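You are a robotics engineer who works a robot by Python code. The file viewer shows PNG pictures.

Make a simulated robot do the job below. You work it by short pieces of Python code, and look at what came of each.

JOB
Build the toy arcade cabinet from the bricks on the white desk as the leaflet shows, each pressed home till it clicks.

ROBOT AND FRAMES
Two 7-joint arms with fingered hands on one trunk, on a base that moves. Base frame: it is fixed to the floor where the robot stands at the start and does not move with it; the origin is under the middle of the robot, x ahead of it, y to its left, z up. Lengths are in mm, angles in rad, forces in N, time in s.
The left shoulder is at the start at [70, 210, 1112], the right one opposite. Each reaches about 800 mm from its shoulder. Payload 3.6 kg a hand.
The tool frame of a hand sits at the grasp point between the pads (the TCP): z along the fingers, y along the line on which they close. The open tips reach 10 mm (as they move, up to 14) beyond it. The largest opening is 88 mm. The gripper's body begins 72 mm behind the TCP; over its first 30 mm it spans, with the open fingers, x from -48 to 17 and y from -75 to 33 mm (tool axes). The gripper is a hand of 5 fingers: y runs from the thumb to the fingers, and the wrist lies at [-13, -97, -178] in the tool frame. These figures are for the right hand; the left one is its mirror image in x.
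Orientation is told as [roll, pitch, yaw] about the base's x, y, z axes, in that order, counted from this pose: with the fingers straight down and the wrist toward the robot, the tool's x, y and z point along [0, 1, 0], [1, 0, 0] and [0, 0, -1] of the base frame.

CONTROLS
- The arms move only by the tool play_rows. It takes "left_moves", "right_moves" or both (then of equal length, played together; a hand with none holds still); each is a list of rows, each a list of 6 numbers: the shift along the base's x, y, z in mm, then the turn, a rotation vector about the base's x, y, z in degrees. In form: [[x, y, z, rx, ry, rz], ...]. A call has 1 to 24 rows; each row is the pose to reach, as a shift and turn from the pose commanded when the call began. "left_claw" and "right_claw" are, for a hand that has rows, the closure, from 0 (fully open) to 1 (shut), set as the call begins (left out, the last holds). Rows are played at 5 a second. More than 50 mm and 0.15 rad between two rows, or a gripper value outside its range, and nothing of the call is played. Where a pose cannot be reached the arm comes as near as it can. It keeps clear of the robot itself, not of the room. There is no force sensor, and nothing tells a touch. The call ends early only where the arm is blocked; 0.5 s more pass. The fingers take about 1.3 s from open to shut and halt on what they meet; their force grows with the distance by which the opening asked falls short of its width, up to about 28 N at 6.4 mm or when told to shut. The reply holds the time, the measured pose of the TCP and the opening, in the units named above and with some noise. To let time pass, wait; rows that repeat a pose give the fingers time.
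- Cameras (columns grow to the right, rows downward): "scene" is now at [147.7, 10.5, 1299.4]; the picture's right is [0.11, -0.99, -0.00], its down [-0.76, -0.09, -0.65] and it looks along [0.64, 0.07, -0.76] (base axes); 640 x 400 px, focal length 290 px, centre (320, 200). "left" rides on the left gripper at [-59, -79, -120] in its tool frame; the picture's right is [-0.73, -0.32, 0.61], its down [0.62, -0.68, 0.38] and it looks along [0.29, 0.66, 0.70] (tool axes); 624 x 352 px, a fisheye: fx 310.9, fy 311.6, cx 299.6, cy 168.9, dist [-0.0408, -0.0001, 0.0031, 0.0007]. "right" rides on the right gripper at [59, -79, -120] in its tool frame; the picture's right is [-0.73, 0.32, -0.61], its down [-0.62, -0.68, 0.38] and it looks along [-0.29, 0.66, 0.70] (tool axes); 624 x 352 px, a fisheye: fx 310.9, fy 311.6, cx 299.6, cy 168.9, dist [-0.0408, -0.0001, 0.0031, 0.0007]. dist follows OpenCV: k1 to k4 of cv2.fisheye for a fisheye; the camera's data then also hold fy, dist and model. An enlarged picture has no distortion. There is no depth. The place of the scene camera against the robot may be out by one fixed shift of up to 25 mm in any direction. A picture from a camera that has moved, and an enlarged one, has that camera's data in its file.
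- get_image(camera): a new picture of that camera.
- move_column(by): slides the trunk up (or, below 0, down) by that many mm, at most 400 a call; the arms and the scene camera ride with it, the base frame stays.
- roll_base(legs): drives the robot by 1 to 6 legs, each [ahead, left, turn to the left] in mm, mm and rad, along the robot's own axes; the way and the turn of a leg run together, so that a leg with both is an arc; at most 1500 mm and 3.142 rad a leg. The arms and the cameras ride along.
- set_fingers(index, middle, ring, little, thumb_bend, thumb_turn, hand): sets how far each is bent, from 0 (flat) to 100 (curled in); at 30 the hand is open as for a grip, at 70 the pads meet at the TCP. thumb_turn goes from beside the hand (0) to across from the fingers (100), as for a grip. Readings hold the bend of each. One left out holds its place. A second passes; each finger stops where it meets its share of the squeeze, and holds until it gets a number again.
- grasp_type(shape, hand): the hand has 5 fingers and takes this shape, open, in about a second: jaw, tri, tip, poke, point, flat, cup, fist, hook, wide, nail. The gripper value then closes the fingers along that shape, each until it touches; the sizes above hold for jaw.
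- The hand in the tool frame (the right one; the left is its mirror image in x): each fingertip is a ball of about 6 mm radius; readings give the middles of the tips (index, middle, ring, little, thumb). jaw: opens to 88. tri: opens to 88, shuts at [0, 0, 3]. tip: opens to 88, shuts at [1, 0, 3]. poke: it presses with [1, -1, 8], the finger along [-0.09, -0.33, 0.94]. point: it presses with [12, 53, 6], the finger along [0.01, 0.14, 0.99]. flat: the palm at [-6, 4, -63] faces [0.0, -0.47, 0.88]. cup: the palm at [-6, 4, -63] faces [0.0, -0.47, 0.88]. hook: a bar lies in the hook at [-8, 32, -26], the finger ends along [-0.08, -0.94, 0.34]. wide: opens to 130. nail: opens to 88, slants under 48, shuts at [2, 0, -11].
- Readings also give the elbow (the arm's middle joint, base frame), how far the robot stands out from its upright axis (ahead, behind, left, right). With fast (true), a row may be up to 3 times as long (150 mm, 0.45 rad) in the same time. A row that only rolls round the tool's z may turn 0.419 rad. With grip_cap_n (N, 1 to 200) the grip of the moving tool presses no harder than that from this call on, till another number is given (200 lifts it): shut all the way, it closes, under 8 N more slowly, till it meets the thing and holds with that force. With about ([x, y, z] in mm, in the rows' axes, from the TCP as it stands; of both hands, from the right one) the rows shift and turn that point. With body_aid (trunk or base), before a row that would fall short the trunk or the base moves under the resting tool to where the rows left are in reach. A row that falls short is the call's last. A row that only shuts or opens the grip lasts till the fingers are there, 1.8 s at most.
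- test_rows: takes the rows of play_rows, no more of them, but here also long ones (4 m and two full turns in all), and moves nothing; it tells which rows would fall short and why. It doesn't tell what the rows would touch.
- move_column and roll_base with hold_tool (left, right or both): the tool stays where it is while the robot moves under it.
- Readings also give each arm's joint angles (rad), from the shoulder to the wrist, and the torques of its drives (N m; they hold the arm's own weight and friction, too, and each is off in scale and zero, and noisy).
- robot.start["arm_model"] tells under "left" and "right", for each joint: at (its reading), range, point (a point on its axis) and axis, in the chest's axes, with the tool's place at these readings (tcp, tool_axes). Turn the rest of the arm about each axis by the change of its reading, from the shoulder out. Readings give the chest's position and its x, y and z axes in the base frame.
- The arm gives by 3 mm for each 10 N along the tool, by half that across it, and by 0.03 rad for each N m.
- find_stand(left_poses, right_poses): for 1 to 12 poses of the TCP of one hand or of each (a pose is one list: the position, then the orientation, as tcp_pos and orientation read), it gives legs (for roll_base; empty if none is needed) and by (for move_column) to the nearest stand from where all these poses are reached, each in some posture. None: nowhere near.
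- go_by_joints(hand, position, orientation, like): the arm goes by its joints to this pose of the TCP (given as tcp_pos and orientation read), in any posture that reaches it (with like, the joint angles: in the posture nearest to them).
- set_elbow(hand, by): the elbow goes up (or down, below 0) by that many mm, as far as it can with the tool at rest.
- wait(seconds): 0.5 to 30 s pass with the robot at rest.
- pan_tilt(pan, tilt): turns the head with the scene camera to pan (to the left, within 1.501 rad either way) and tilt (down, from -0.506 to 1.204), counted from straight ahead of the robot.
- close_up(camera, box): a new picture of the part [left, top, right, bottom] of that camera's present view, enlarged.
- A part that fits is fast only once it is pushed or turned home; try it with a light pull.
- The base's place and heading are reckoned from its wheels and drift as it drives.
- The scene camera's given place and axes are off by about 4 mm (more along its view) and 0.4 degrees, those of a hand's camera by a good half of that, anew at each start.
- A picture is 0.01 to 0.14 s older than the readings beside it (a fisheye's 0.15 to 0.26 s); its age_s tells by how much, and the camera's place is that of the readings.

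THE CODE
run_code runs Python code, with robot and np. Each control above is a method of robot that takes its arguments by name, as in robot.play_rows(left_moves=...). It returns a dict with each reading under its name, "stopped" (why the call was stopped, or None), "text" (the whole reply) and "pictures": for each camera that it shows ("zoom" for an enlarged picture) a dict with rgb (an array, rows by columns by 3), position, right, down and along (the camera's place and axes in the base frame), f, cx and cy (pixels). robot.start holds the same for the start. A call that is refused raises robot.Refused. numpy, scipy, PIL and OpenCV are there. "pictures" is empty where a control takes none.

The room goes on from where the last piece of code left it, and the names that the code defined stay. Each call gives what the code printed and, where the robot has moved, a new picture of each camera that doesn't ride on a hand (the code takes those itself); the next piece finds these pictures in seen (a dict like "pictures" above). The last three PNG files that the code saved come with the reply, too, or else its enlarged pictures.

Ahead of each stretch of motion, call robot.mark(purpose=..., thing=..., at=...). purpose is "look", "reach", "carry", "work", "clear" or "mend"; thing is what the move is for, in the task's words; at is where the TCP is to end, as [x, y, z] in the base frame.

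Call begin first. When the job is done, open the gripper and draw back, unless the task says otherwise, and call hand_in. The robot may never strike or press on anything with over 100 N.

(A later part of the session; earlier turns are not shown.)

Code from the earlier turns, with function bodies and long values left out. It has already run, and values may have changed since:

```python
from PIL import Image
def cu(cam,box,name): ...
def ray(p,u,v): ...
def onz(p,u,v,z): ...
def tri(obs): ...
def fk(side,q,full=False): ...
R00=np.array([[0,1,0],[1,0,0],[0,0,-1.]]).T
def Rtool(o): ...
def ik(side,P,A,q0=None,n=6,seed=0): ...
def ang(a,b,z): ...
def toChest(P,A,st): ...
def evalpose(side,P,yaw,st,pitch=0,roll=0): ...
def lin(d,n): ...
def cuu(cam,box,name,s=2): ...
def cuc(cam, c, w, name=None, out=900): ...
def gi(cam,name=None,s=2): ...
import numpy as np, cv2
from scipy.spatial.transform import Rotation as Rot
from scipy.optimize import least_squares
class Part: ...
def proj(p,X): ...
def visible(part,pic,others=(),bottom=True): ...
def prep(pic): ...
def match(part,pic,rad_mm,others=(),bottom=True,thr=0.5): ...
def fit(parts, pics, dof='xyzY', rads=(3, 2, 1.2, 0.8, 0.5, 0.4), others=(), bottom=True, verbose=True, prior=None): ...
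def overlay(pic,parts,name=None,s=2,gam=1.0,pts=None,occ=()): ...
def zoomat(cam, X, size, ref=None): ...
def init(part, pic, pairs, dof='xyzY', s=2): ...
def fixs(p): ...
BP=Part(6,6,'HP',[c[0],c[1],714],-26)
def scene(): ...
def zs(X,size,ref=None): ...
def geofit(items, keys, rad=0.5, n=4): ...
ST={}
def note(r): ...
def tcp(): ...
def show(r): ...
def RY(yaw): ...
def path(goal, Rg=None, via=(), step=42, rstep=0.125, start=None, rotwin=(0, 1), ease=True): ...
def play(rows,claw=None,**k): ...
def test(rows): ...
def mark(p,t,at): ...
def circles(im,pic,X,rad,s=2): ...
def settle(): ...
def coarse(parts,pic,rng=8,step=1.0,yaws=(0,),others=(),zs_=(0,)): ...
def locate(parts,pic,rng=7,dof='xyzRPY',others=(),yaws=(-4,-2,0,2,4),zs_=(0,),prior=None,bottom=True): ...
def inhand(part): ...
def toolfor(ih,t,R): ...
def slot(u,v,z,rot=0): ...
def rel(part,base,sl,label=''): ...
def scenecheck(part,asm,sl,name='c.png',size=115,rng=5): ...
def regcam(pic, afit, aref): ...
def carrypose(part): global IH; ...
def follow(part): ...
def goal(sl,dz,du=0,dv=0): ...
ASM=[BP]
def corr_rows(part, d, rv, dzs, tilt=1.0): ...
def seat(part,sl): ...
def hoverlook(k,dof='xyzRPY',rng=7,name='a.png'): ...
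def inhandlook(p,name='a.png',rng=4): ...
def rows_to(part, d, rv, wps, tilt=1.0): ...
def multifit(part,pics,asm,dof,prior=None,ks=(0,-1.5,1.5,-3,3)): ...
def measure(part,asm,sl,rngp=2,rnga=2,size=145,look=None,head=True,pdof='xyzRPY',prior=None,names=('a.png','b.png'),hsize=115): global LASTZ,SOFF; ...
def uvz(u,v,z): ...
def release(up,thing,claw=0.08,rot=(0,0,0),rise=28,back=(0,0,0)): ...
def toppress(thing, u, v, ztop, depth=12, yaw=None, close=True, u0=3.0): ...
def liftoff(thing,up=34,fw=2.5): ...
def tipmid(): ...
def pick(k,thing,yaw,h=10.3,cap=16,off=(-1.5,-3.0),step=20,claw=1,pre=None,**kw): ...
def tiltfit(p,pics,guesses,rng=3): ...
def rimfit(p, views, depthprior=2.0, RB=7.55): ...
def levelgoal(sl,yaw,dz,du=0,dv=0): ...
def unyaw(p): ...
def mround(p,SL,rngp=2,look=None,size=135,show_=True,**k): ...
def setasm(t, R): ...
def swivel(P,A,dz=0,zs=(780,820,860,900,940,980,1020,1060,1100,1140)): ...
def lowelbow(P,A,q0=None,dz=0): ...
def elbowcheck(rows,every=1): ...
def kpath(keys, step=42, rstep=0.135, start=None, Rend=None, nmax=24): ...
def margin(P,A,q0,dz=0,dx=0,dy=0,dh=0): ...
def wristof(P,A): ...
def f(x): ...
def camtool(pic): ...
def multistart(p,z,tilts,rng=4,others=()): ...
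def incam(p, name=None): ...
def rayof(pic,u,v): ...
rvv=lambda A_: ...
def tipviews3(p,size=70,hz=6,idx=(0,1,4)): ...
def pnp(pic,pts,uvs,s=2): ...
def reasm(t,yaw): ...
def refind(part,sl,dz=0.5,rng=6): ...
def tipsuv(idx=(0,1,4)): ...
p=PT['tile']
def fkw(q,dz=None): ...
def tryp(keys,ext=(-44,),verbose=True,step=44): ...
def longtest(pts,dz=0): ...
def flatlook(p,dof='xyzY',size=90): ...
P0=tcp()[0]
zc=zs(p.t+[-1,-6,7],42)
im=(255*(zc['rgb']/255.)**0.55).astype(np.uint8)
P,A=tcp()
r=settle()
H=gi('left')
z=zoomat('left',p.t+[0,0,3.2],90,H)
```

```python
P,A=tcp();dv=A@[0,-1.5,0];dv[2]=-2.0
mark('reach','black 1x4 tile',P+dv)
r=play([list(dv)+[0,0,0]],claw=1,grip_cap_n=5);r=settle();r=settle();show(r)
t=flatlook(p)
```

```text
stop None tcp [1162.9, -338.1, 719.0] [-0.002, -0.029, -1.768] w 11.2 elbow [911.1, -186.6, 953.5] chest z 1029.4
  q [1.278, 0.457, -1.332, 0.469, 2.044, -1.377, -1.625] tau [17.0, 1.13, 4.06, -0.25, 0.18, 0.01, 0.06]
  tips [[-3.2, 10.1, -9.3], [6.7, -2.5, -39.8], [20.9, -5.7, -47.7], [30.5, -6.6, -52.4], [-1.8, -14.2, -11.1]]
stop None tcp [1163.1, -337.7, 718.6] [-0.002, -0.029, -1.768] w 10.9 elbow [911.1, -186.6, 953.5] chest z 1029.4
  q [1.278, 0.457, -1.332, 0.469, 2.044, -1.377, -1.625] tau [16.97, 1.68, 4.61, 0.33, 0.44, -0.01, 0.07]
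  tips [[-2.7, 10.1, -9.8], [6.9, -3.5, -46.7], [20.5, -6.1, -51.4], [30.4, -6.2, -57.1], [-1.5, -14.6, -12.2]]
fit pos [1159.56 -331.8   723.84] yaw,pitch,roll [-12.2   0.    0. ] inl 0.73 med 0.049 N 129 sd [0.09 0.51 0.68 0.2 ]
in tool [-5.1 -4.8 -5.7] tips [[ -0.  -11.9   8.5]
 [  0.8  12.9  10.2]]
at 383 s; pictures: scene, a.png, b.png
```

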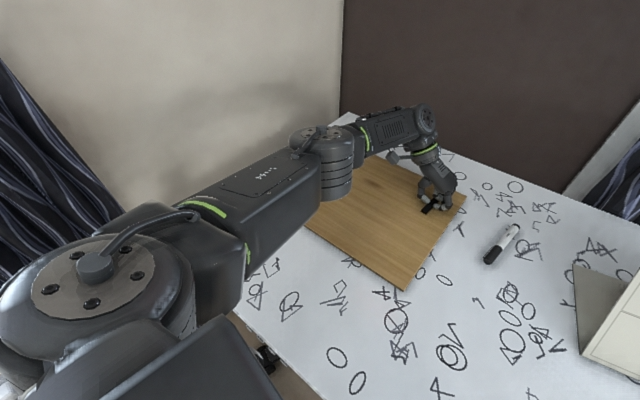

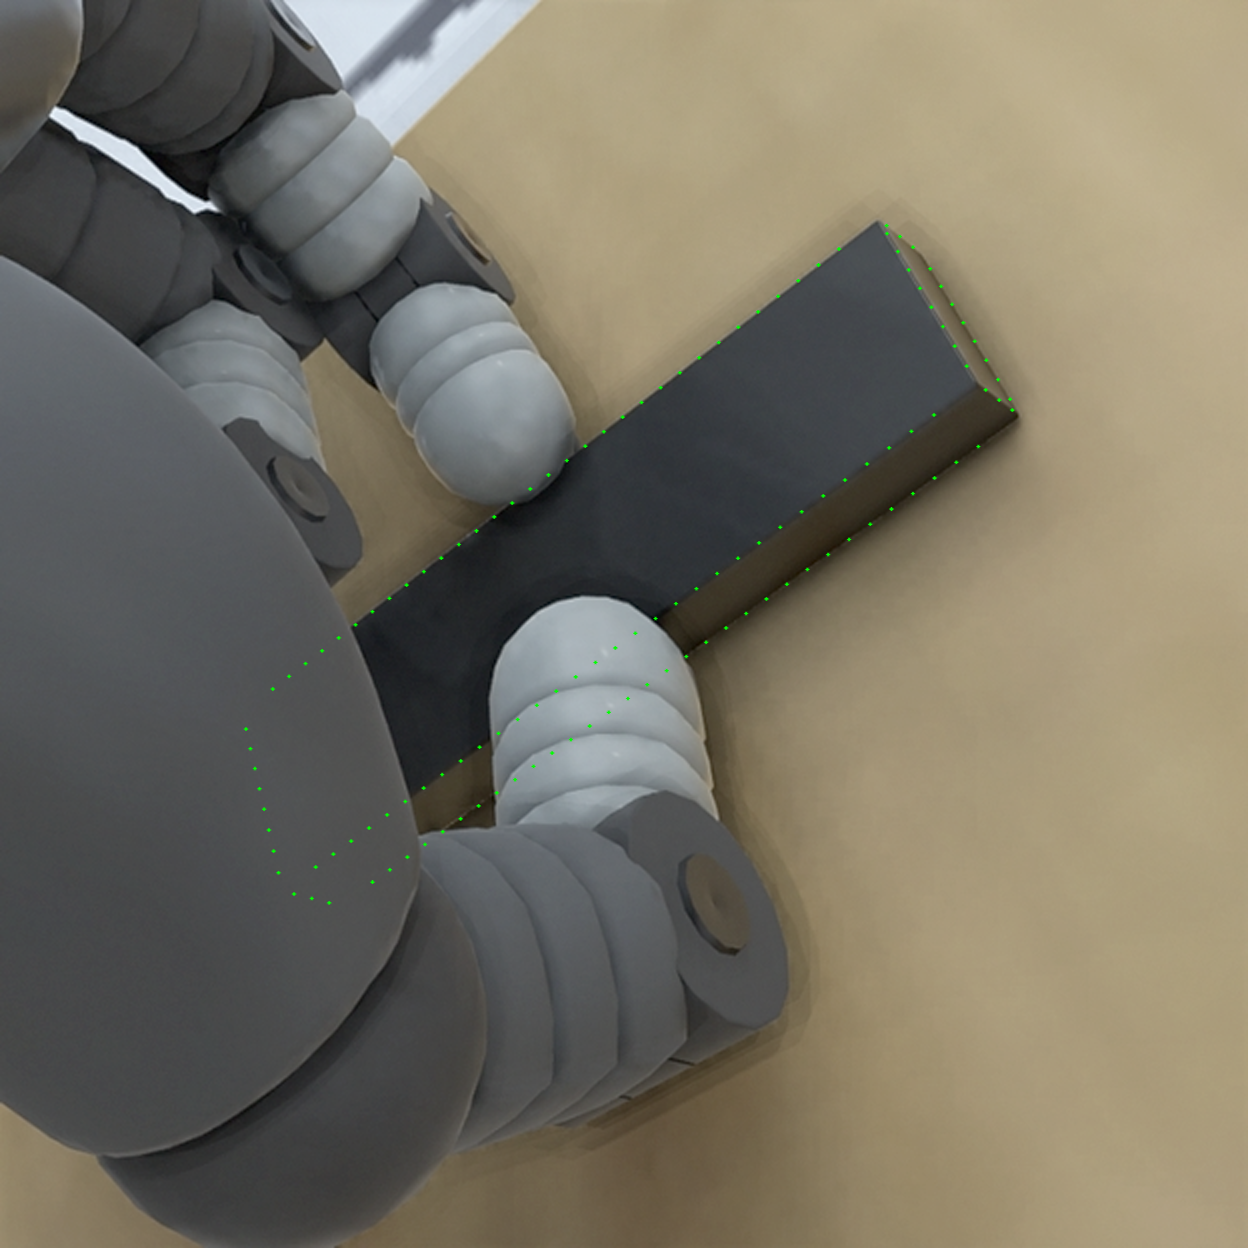

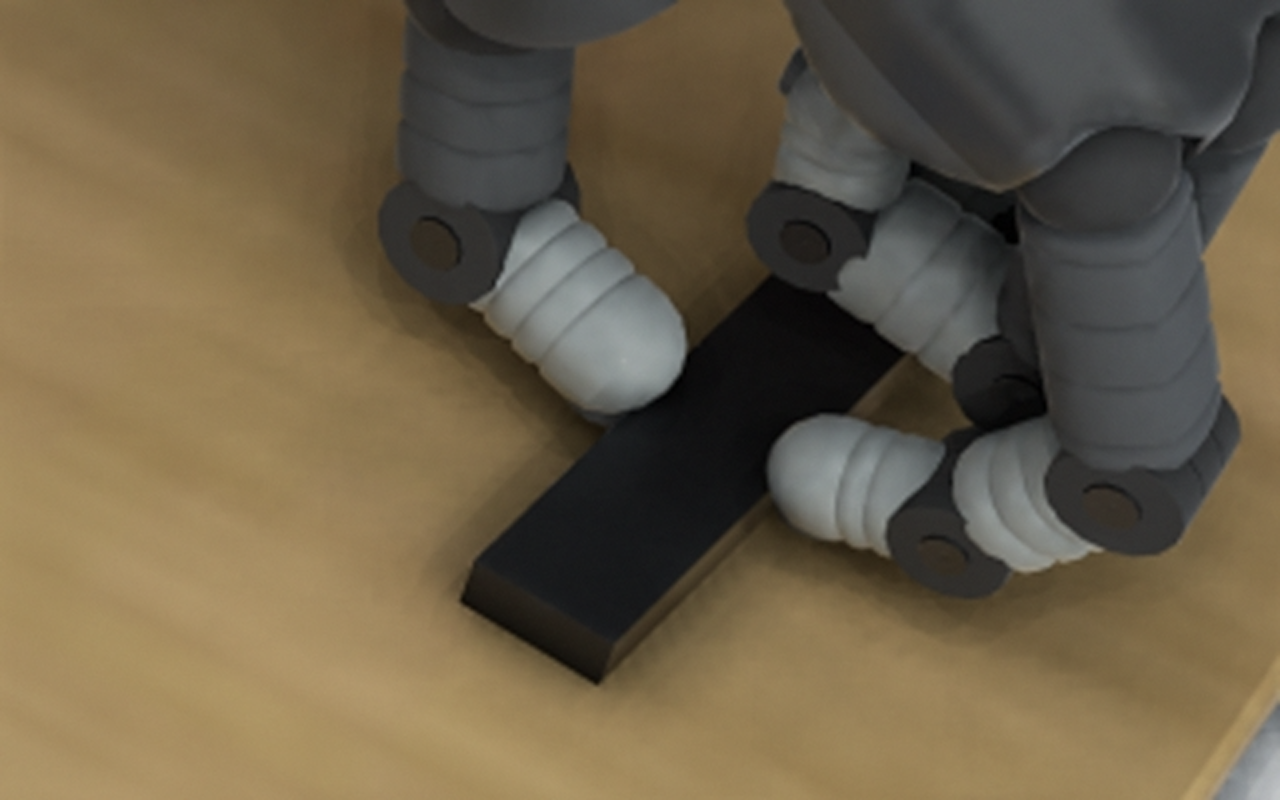

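```python
carrypose(p);P0=tcp()[0]
mark('carry','black 1x4 tile',P0+[0,0,16])
r=play([[0,0,z_,0,0,0] for z_ in (1.5,5,11,16)]);r=settle();show(r);follow(p)
t=flatlook(p,'xyzRPY');P,A=tcp();print('axis in tool',(A.T@p.R[:,2]).round(3),(A.T@p.R[:,0]).round(3))
```

```text
stop None tcp [1161.8, -338.0, 731.7] [-0.001, -0.027, -1.767] w 10.5 elbow [913.8, -177.3, 959.6] chest z 1029.4
  q [1.292, 0.497, -1.326, 0.557, 2.033, -1.374, -1.567] tau [17.5, 1.85, 5.01, 0.45, 0.53, -0.03, 0.06]
  tips [[-2.7, 10.1, -9.8], [6.3, -3.2, -48.5], [21.2, -4.9, -53.6], [30.1, -4.8, -57.8], [-3.2, -14.5, -12.5]]
stop None tcp [1161.7, -337.9, 731.7] [-0.002, -0.029, -1.768] w 10.5 elbow [913.8, -177.3, 959.6] chest z 1029.4
  q [1.292, 0.497, -1.326, 0.557, 2.035, -1.375, -1.567] tau [16.83, 0.91, 5.06, 0.22, 0.55, 0.11, 0.01]
  tips [[-2.7, 10.1, -9.8], [6.3, -3.2, -48.5], [21.2, -4.9, -53.6], [30.1, -4.8, -57.8], [-3.2, -14.5, -12.5]]
fit pos [1159.25 -332.09  736.54] yaw,pitch,roll [-10.63  -8.68  -0.88] inl 0.69 med 0.031 N 129 sd [0.11 0.76 1.05 1.08 0.97 0.66]
in tool [-4.3 -4.8 -4.6] tips [[  0.3 -12.    9.5]
 [  0.4  12.6  11.8]]
axis in tool [-0.153  0.015 -0.988] [ 0.988 -0.007 -0.153]
at 384 s; pictures: scene, a.png, b.png
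```

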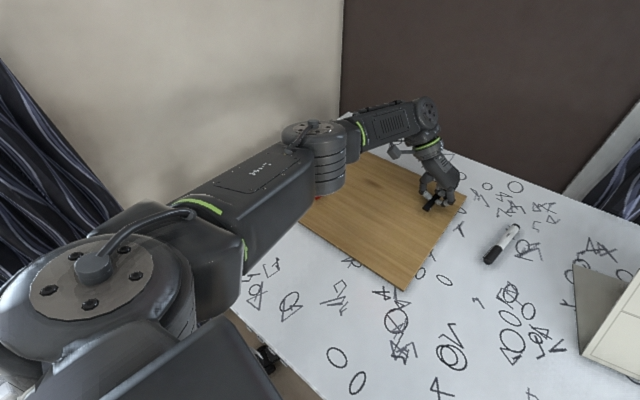

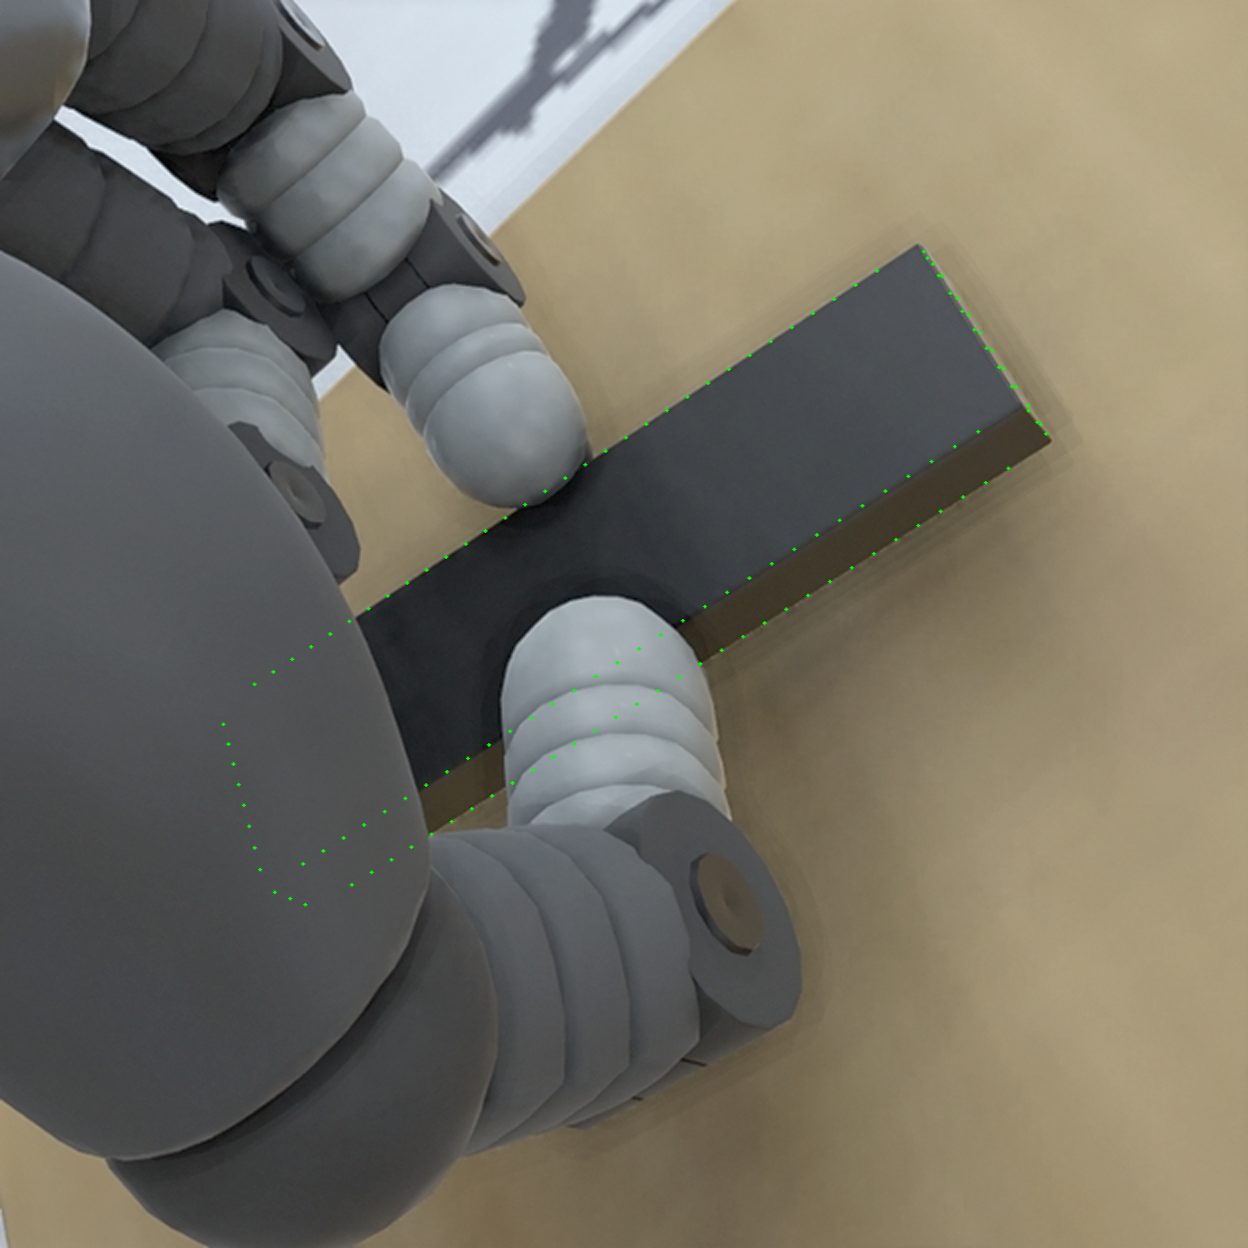

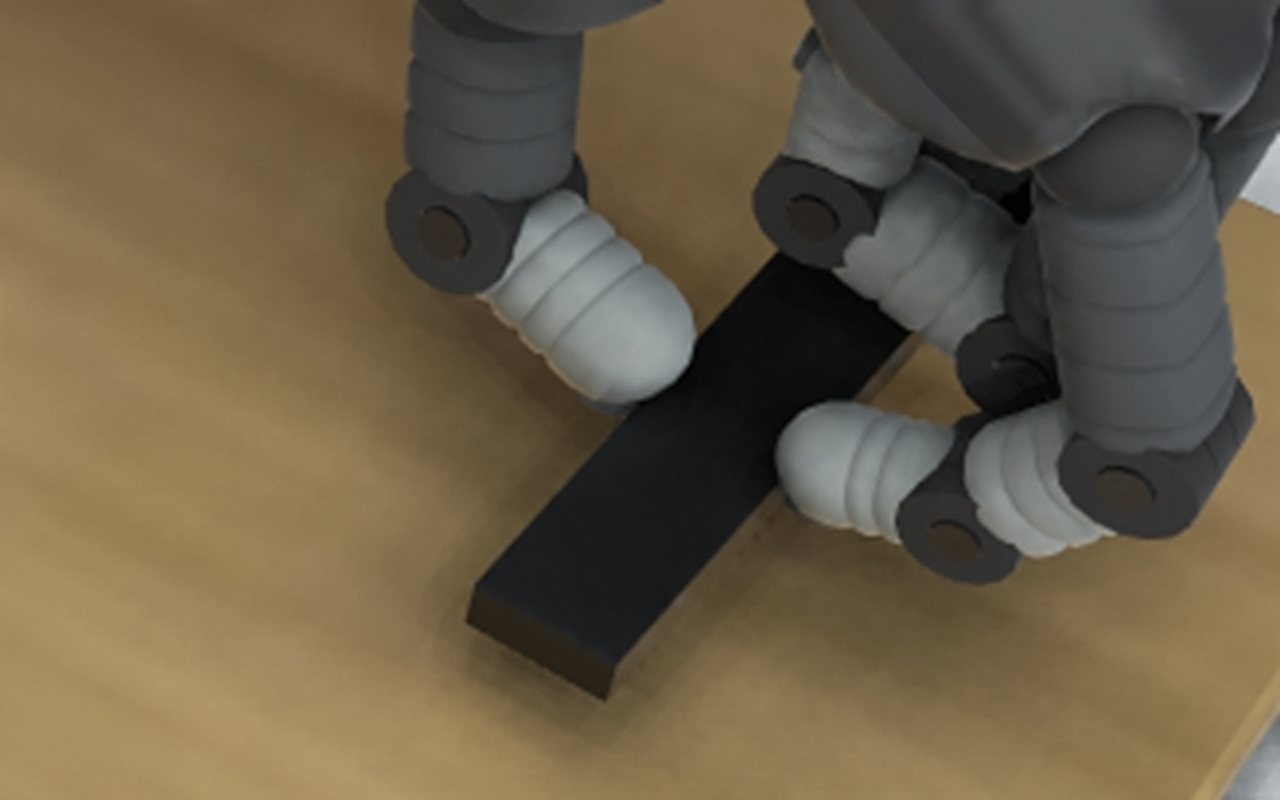

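```python
r=note(robot.wait(seconds=2))
t=flatlook(p,'xyzRPY');P,A=tcp();print('axis in tool',(A.T@p.R[:,2]).round(3),(A.T@p.R[:,0]).round(3),ST['left_width'])
IH=(t.copy(),A.T@p.R);SL=(0,24,89.6,0)
g,Ag=goal(SL,15);e_=Rot.from_matrix(Ag@R00.T).as_euler('xyz',degrees=True);print(g,e_,BP)
yg=np.degrees(np.arctan2(Ag[1,1],Ag[0,1]));P0=P
keys=[(P0+[-25,28,22],-102),(np.array([1060,-228,767.]),-104),(np.array([965,-120,780.]),-107),(g+[62,-58,10],-111),(g+[15,-14,10],yg),(g,yg)]
rows=kpath(keys,step=30,Rend=Ag);print(len(rows));print((P0+np.array(rows)[:,:3]).round(0).tolist())
test(rows+[list(np.array(rows[-1])+[0,0,-14,0,0,0])])
```

```text
fit pos [1159.27 -332.24  736.41] yaw,pitch,roll [-10.56  -8.78  -0.96] inl 0.68 med 0.035 N 129 sd [0.11 0.77 1.06 1.05 0.96 0.66]
in tool [-4.2 -4.8 -4.5] tips [[  0.3 -12.    9.5]
 [  0.4  12.7  11.9]]
axis in tool [-0.155  0.014 -0.988] [ 0.988 -0.008 -0.155] 10.5
[837.82424816  13.29414045 814.0852198 ] [  -8.54518456   -0.98548096 -114.27523763] pos [827.37  -3.39 714.59] yaw,pitch,roll [-23.79  -0.36  -0.2 ]
19
[[1154.0, -329.0, 740.0], [1140.0, -314.0, 752.0], [1122.0, -294.0, 758.0], [1103.0, -273.0, 761.0], [1083.0, -253.0, 764.0], [1064.0, -232.0, 766.0], [1045.0, -212.0, 769.0], [1027.0, -191.0, 771.0], [1008.0, -169.0, 773.0], [990.0, -148.0, 775.0], [971.0, -127.0, 779.0], [953.0, -107.0, 786.0], [938.0, -88.0, 799.0], [922.0, -69.0, 814.0], [905.0, -50.0, 824.0], [885.0, -30.0, 824.0], [864.0, -11.0, 824.0], [847.0, 5.0, 822.0], [838.0, 13.0, 814.0]]
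left hand would fall short: row 13, 14, 15, 16, 17, 18, 19, 20 (row 13: joint 6 at its end (1 is at the shoulder); short by 26.0 mm and 0.017 rad; another posture of the arm reaches the last pose; with body_aid the robot looks for a place from which the rows are in reach)
left fingertips at the last pose, as now bent (base frame): [[833.0, 5.0, 812.0], [853.0, 11.0, 848.0], [867.0, 7.0, 852.0], [877.0, 3.0, 854.0], [843.0, 27.0, 814.0]]
at 386 s; pictures: scene, a.png, b.png
```

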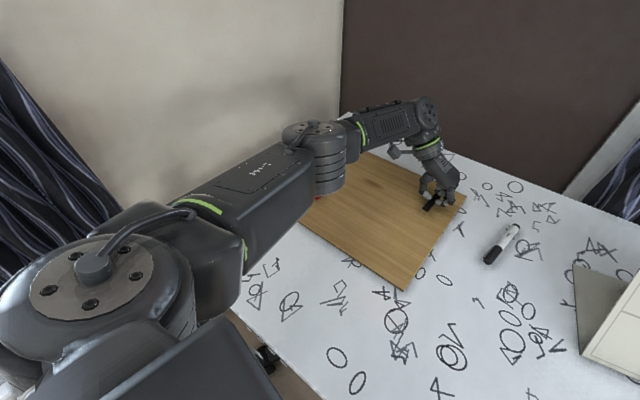

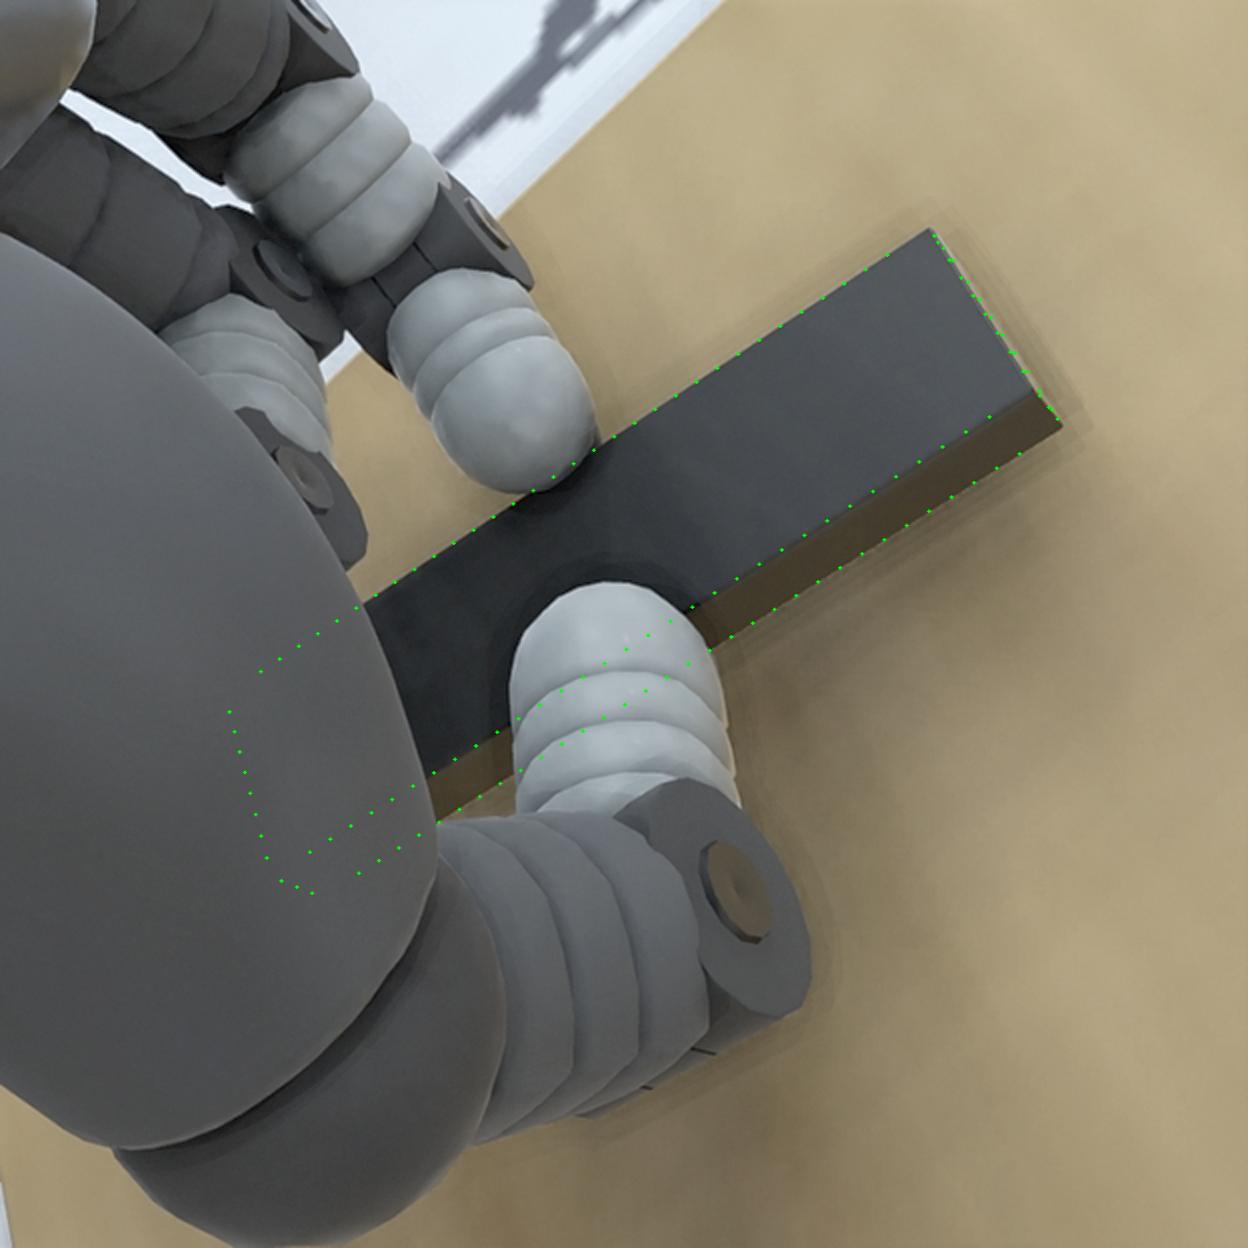

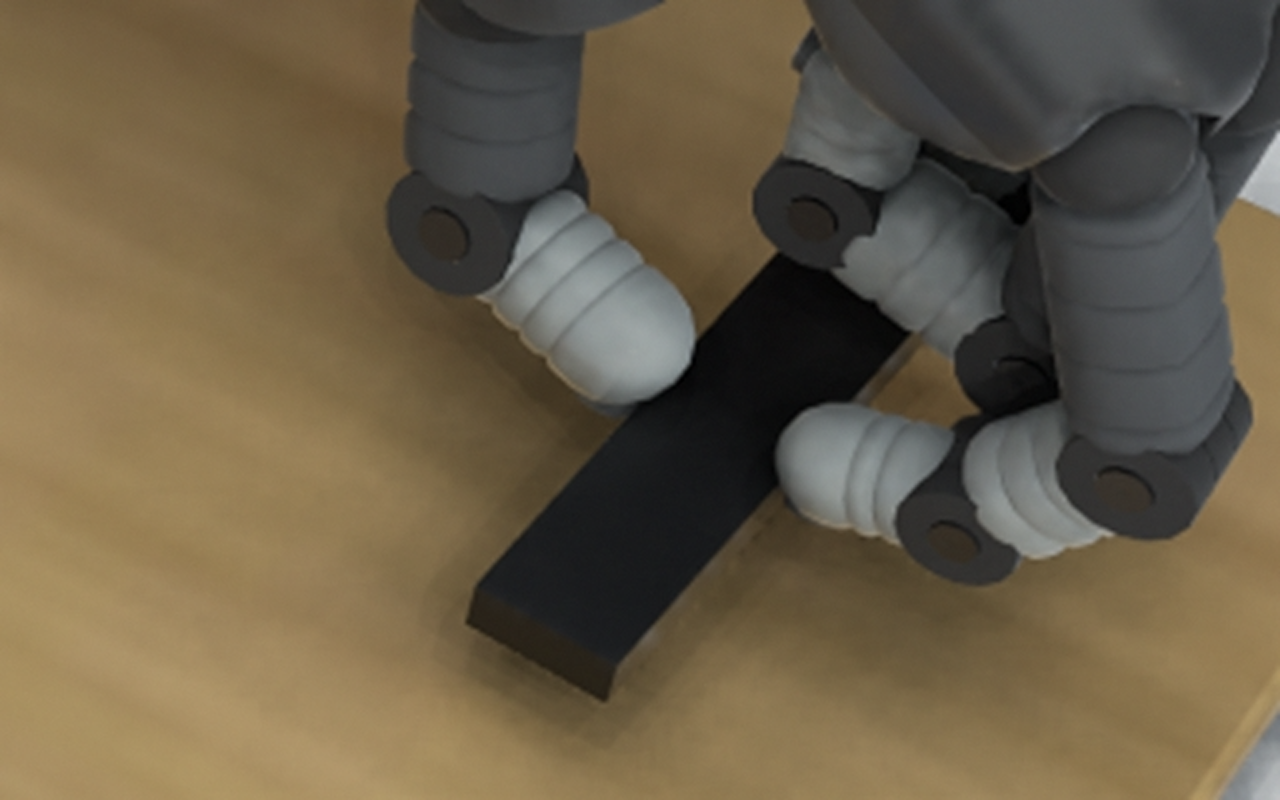

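```python
def emul(keys,dz,Rend,ext=(-15,),step=30):
    # as if the trunk (and the hand with it) had first gone up by dz
    rows=kpath([(np.array(k,float)-[0,0,dz],y) for k,y in keys],step=step,Rend=Rend)
    return robot.test_rows(left_moves=rows+[list(np.array(rows[-1])+[0,0,e,0,0,0]) for e in ext])['text'].split('\n')[0][:150]
for dz in (25,40,55,70):
    for zv in (780,800):
        keys=[(P0+[-25,28,dz+6],-102),(np.array([1060,-228,max(767,732+dz)]),-104),(np.array([965,-120,zv]),-107),(g+[62,-58,10],-111),(g+[15,-14,10],yg),(g,yg)]
        print(dz,zv,emul(keys,dz,Ag))
```

```text
25 780 left hand would fall short: row 13 (row 13: joint 6 at its end (1 is at the shoulder); short by 10.0 mm and 0.0 rad; another posture of the arm reache
25 800 left hand would fall short: row 13, 14, 15, 16, 17, 18, 19, 20 (row 13: joint 6 at its end (1 is at the shoulder); short by 18.0 mm and 0.017 rad; ano
40 780 every row is in reach
40 800 left hand would fall short: row 13 (row 13: joint 6 at its end (1 is at the shoulder); short by 7.0 mm and 0.0 rad; another posture of the arm reaches
55 780 every row is in reach
55 800 every row is in reach
70 780 every row is in reach
70 800 every row is in reach
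at 386 s; pictures: scene
```

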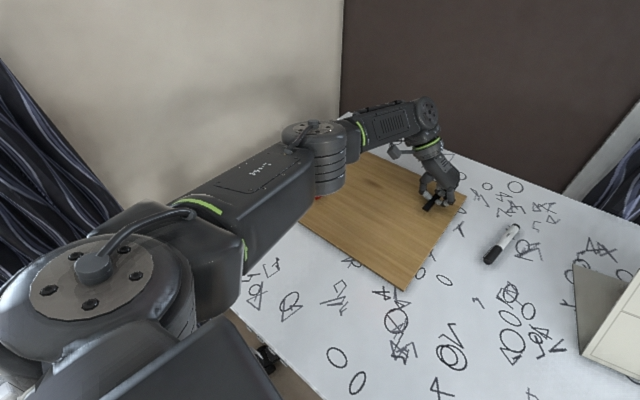

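```python
mark('carry','black 1x4 tile',g)
r=note(robot.move_column(by=45));show(r);P0=tcp()[0]
keys=[(P0+[-28,31,2],-102),(np.array([1060,-228,779.]),-104),(np.array([965,-120,784.]),-107),(g+[62,-58,10],-111),(g+[15,-14,9],yg),(g,yg)]
rows=kpath(keys,step=27,Rend=Ag);print(len(rows))
if ST['left_width']>7 and test(rows+[list(np.array(rows[-1])+[0,0,-15,0,0,0])]):
    r=play(rows);r=settle();show(r);follow(p)
    if ST['left_width']>7:
        t=flatlook(p,'xyzRPY')
        SOFF=np.array([-1.5,-6,-2.])
        H=gi('left');zh=zoomat('left',BP.t+uvz(0,0,62),150,H);locate(ASM,zh,rng=7,others=[p],yaws=(0,))
        d,rv=measure(p,ASM,SL,rngp=1,rnga=1,look=BP.t+uvz(0,4,66),size=150)
```

```text
stop None tcp [1162.5, -337.4, 777.2] [-0.002, -0.029, -1.767] w 10.5 elbow [914.1, -174.2, 1009.5] chest z 1070.5
  q [1.326, 0.51, -1.436, 0.571, 2.131, -1.351, -1.573] tau [17.33, 0.96, 5.01, -0.16, 0.69, 0.13, 0.05]
  tips [[-2.7, 10.1, -9.8], [6.3, -3.2, -48.5], [21.2, -4.9, -53.6], [30.1, -4.8, -57.8], [-3.2, -14.5, -12.5]]
21
every row is in reach
left fingertips at the last pose, as now bent (base frame): [[832.0, 4.0, 810.0], [852.0, 10.0, 846.0], [866.0, 6.0, 850.0], [876.0, 2.0, 852.0], [842.0, 26.0, 812.0]]
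stop None tcp [838.3, 11.9, 816.5] [-0.145, -0.015, -1.993] w 10.1 elbow [673.7, 72.0, 1160.9] chest z 1074.1
  q [0.438, 1.934, -1.093, 1.716, 2.445, -1.367, -2.138] tau [3.32, 11.13, 5.88, -1.54, 0.31, -0.29, -0.04]
  tips [[-3.2, 9.8, -11.3], [6.3, -3.2, -48.5], [21.2, -4.9, -53.6], [30.1, -4.8, -57.8], [-3.4, -14.3, -11.3]]
stop None tcp [838.2, 11.8, 816.3] [-0.147, -0.016, -1.993] w 10.1 elbow [673.7, 72.0, 1160.9] chest z 1074.1
  q [0.436, 1.932, -1.091, 1.716, 2.443, -1.367, -2.135] tau [3.84, 10.53, 6.05, -2.1, 0.39, -0.29, 0.03]
  tips [[-3.2, 9.8, -11.3], [6.3, -3.2, -48.5], [21.2, -4.9, -53.6], [30.1, -4.8, -57.8], [-3.4, -14.3, -11.3]]
fit pos [835.61  17.63 819.88] yaw,pitch,roll [-23.02  -3.19  -3.04] inl 0.69 med 0.033 N 119 sd [0.31 0.7  1.13 1.16 1.64 1.11]
in tool [-5.5 -4.3 -3. ] tips [[  2.  -11.8  11.6]
 [  2.3  12.2  12.5]]
fit pos [826.67  -3.99 715.5 ] yaw,pitch,roll [-24.02  -0.16  -0.18] inl 0.76 med 0.105 N 1383 sd [0.03 0.04 0.1  0.03 0.03 0.03]
fit pos [826.66  -3.97 715.49] yaw,pitch,roll [-24.02  -0.16  -0.18] inl 0.75 med 0.104 N 1384 sd [0.03 0.04 0.1  0.03 0.03 0.03]
head inl 0.67 [-1.2 -6.  -2.9]
joint pos [836.    18.14 820.84] yaw,pitch,roll [-21.02  -6.27  -2.75] inl 0.63 med 0.046
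=> off u,v,z [-0.19 -0.32 15.83] rot about u,v,z [-2.4  -6.19  2.84]
at 393 s; pictures: scene, b.png, a.png
```

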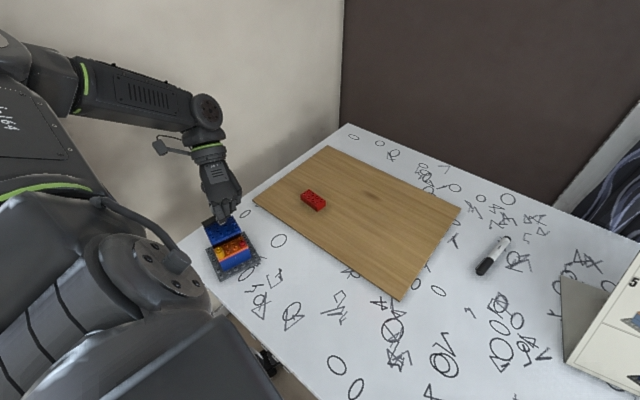

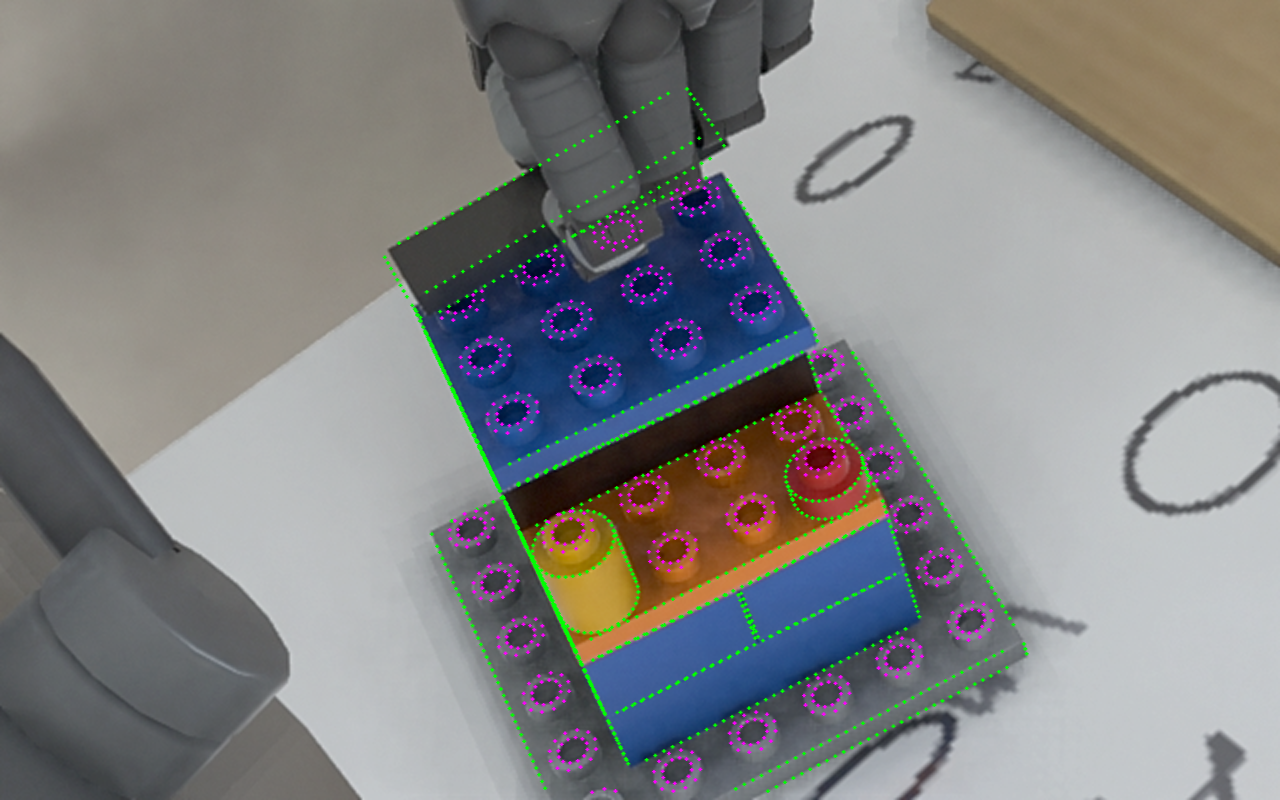

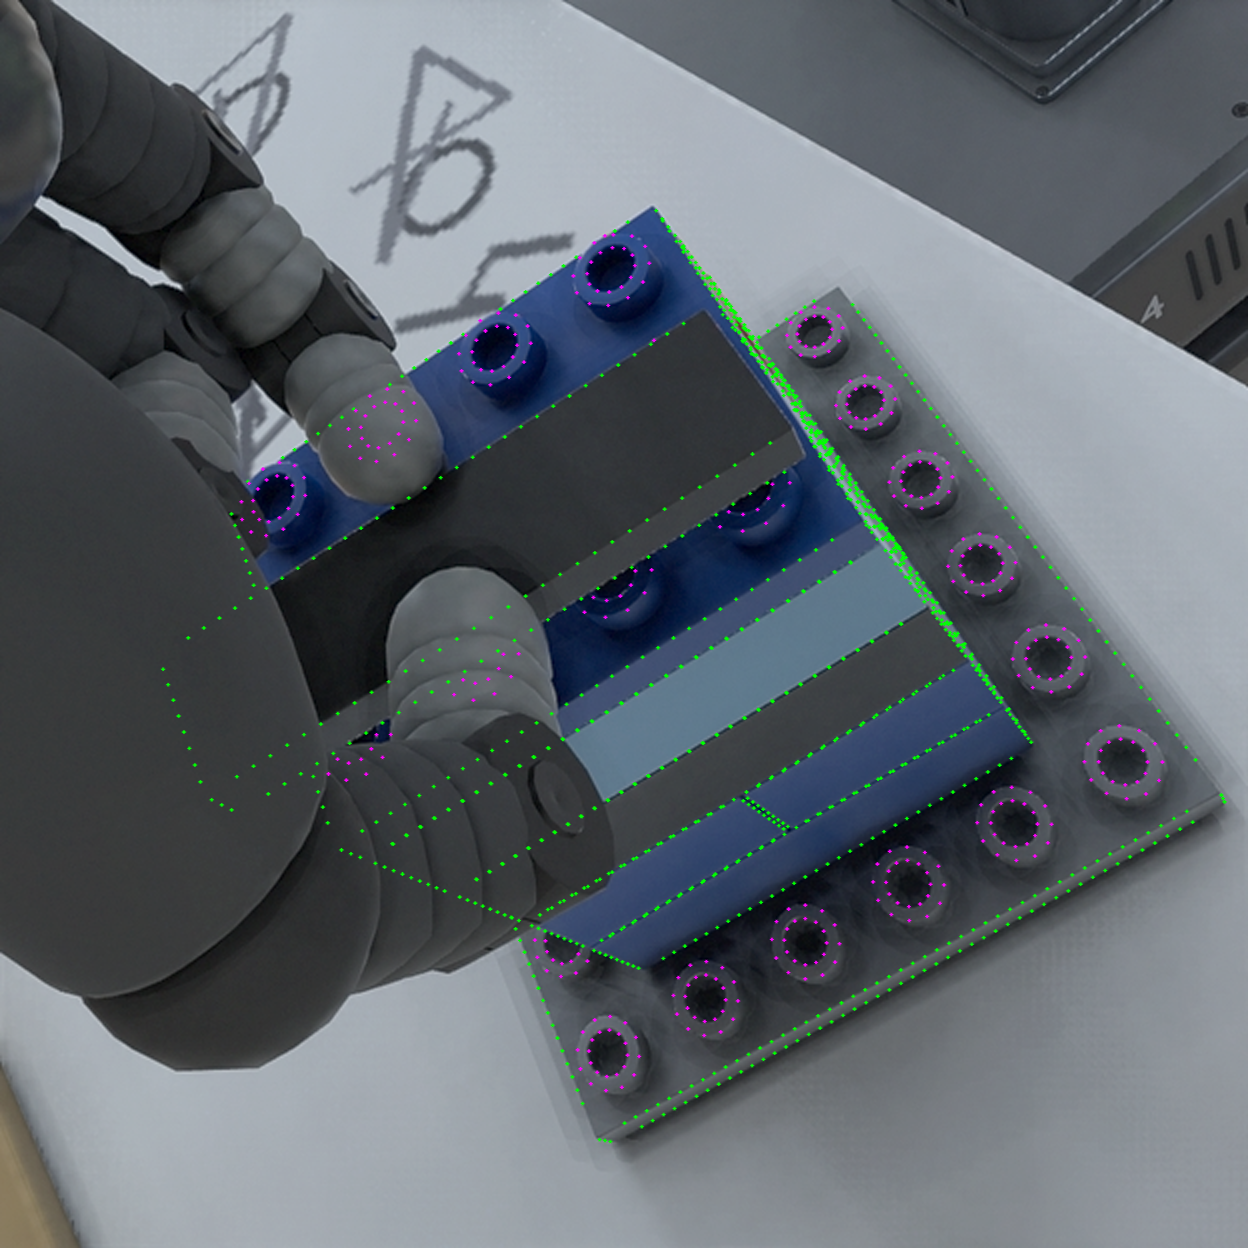

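```python
zh,zp,zc=LASTZ
def gshow(pic,name,gam=0.5,s=2,parts=None):
    im=(255*(pic['rgb']/255.)**gam).astype(np.uint8);Image.fromarray(cv2.resize(im,None,fx=s,fy=s,interpolation=cv2.INTER_CUBIC)).save(name)
gshow(zp,'a.png')
zc3=zs(p.t+SOFF+[-8,3,0],62);zc3=dict(zc3);dpos=np.array(zc['position'])-np.array(zc3['position']);print(dpos.round(2),zc['f'],zc3['f'])
gshow(zc3,'b.png')
```

```text
[2.71 5.17 2.83] 1530.5 3803.6
at 393 s; pictures: a.png, b.png
```

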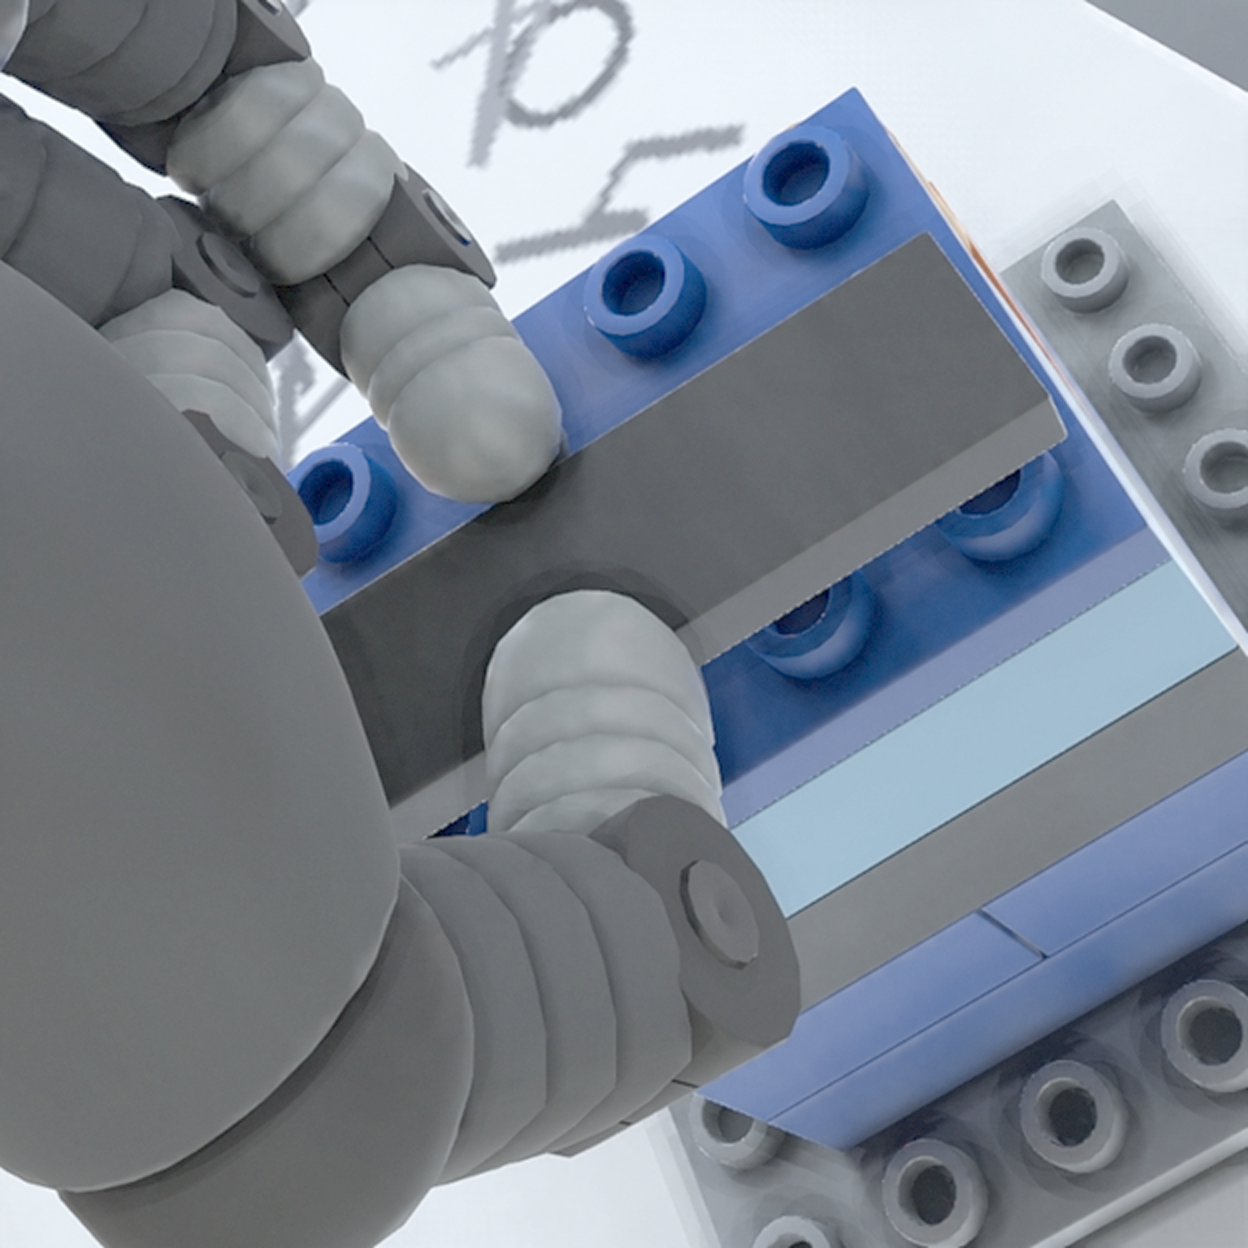

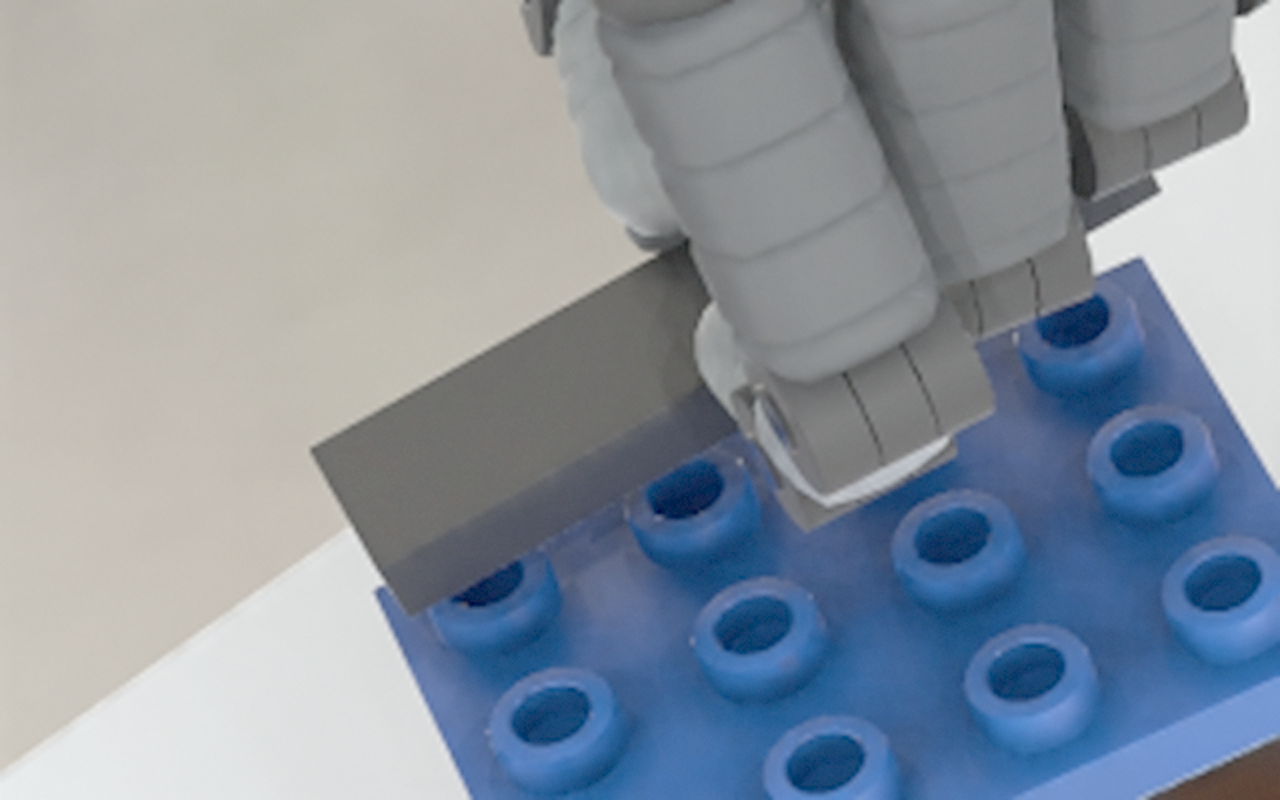

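```python
def tieto(pic,ref,others,off,dof='xyz',rng=5):
    a=[q.copy() for q in ref];o=[q.copy() for q in others]
    for q in a+o: q.t=q.t+off
    coarse(a,pic,rng,0.7,others=o);fit(a,[pic],dof,rads=(1.2,0.8,0.5,0.3),others=o,verbose=False,prior=None)
    return regcam(pic,a[0],ref[0])
top=ASM[-1]
zcT=tieto(zc3,[top],[p],SOFF,'xyY');zpT=tieto(zp,ASM,[p],np.zeros(3),'xyzY',2)
def ptfit(part,obs,lines):
    def f(x):
        R=Rot.from_rotvec(x[3:]).as_matrix()@part.R;t=part.t+x[:3];res=[]
        for pic,X,uv,w in obs:
            dist=np.linalg.norm(t-pic['position']);res+=list(w*(proj(pic,np.array([t+R@X]))[0]-(np.array(uv)/2-0.25))*dist/pic['f'])
        for pic,X0,X1,uv,w in lines:
            a,b=proj(pic,np.array([t+R@X0,t+R@X1]));n=np.array([a[1]-b[1],b[0]-a[0]]);n/=np.linalg.norm(n);dist=np.linalg.norm(t-pic['position'])
            res.append(w*np.dot(np.array(uv)/2-0.25-a,n)*dist/pic['f'])
        return np.array(res)
    s=least_squares(f,np.zeros(6));part.R=Rot.from_rotvec(s.x[3:]).as_matrix()@part.R;part.t=part.t+s.x[:3];print('res',s.fun.round(2))
a_,b_=p.half[:2];print(p.half,p.H)
obs=[(zcT,(-a_,b_,6.4),(311,450),1),(zcT,(-a_,-b_,6.4),(378,563),.6),(zcT,(-a_,-b_,0),(411,614),1),(zcT,(a_,-b_,0),(1161,189),1),
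     (zpT,(-a_,-b_,6.4),(930,233),1),(zpT,(-a_,b_,6.4),(1051,396),1),(zpT,(-a_,b_,0),(1066,437),1)]
lines=[(zcT,(-a_,b_,6.4),(a_,b_,6.4),(662,251),1),(zpT,(-a_,-b_,6.4),(a_,-b_,6.4),(320,615),1),(zpT,(-a_,b_,6.4),(a_,b_,6.4),(390,808),1),(zpT,(-a_,b_,0),(a_,b_,0),(425,838),1)]
ptfit(p,obs,lines);d,rv=rel(p,BP,SL,'points')
q=p.copy();fit(q,[zpT,zcT],'xyzRPY',rads=(0.5,0.3),others=ASM);rel(q,BP,SL,'edges')
overlay(zpT,[top,p],'a.png',gam=0.5);overlay(zcT,[top,p],'b.png',gam=0.5)
```

```text
[31.69  7.69] 6.15
res [-0.18 -0.16 -0.13  0.13  0.01  0.32  0.06  0.   -0.33 -0.23 -0.06  0.19
  0.12  0.21  0.08 -0.18  0.12  0.07]
points off u,v,z [ 1.   -0.31 16.05] rot about u,v,z [-4.03 -6.53  2.78]
fit pos [837.07  17.76 821.01] yaw,pitch,roll [-20.92  -6.45  -2.61] inl 0.66 med 0.047 N 236 sd [0.06 0.06 0.08 0.46 0.31 0.19]
edges off u,v,z [ 0.95 -0.24 16.  ] rot about u,v,z [-2.25 -6.36  2.94]
at 393 s; pictures: a.png, b.png
```

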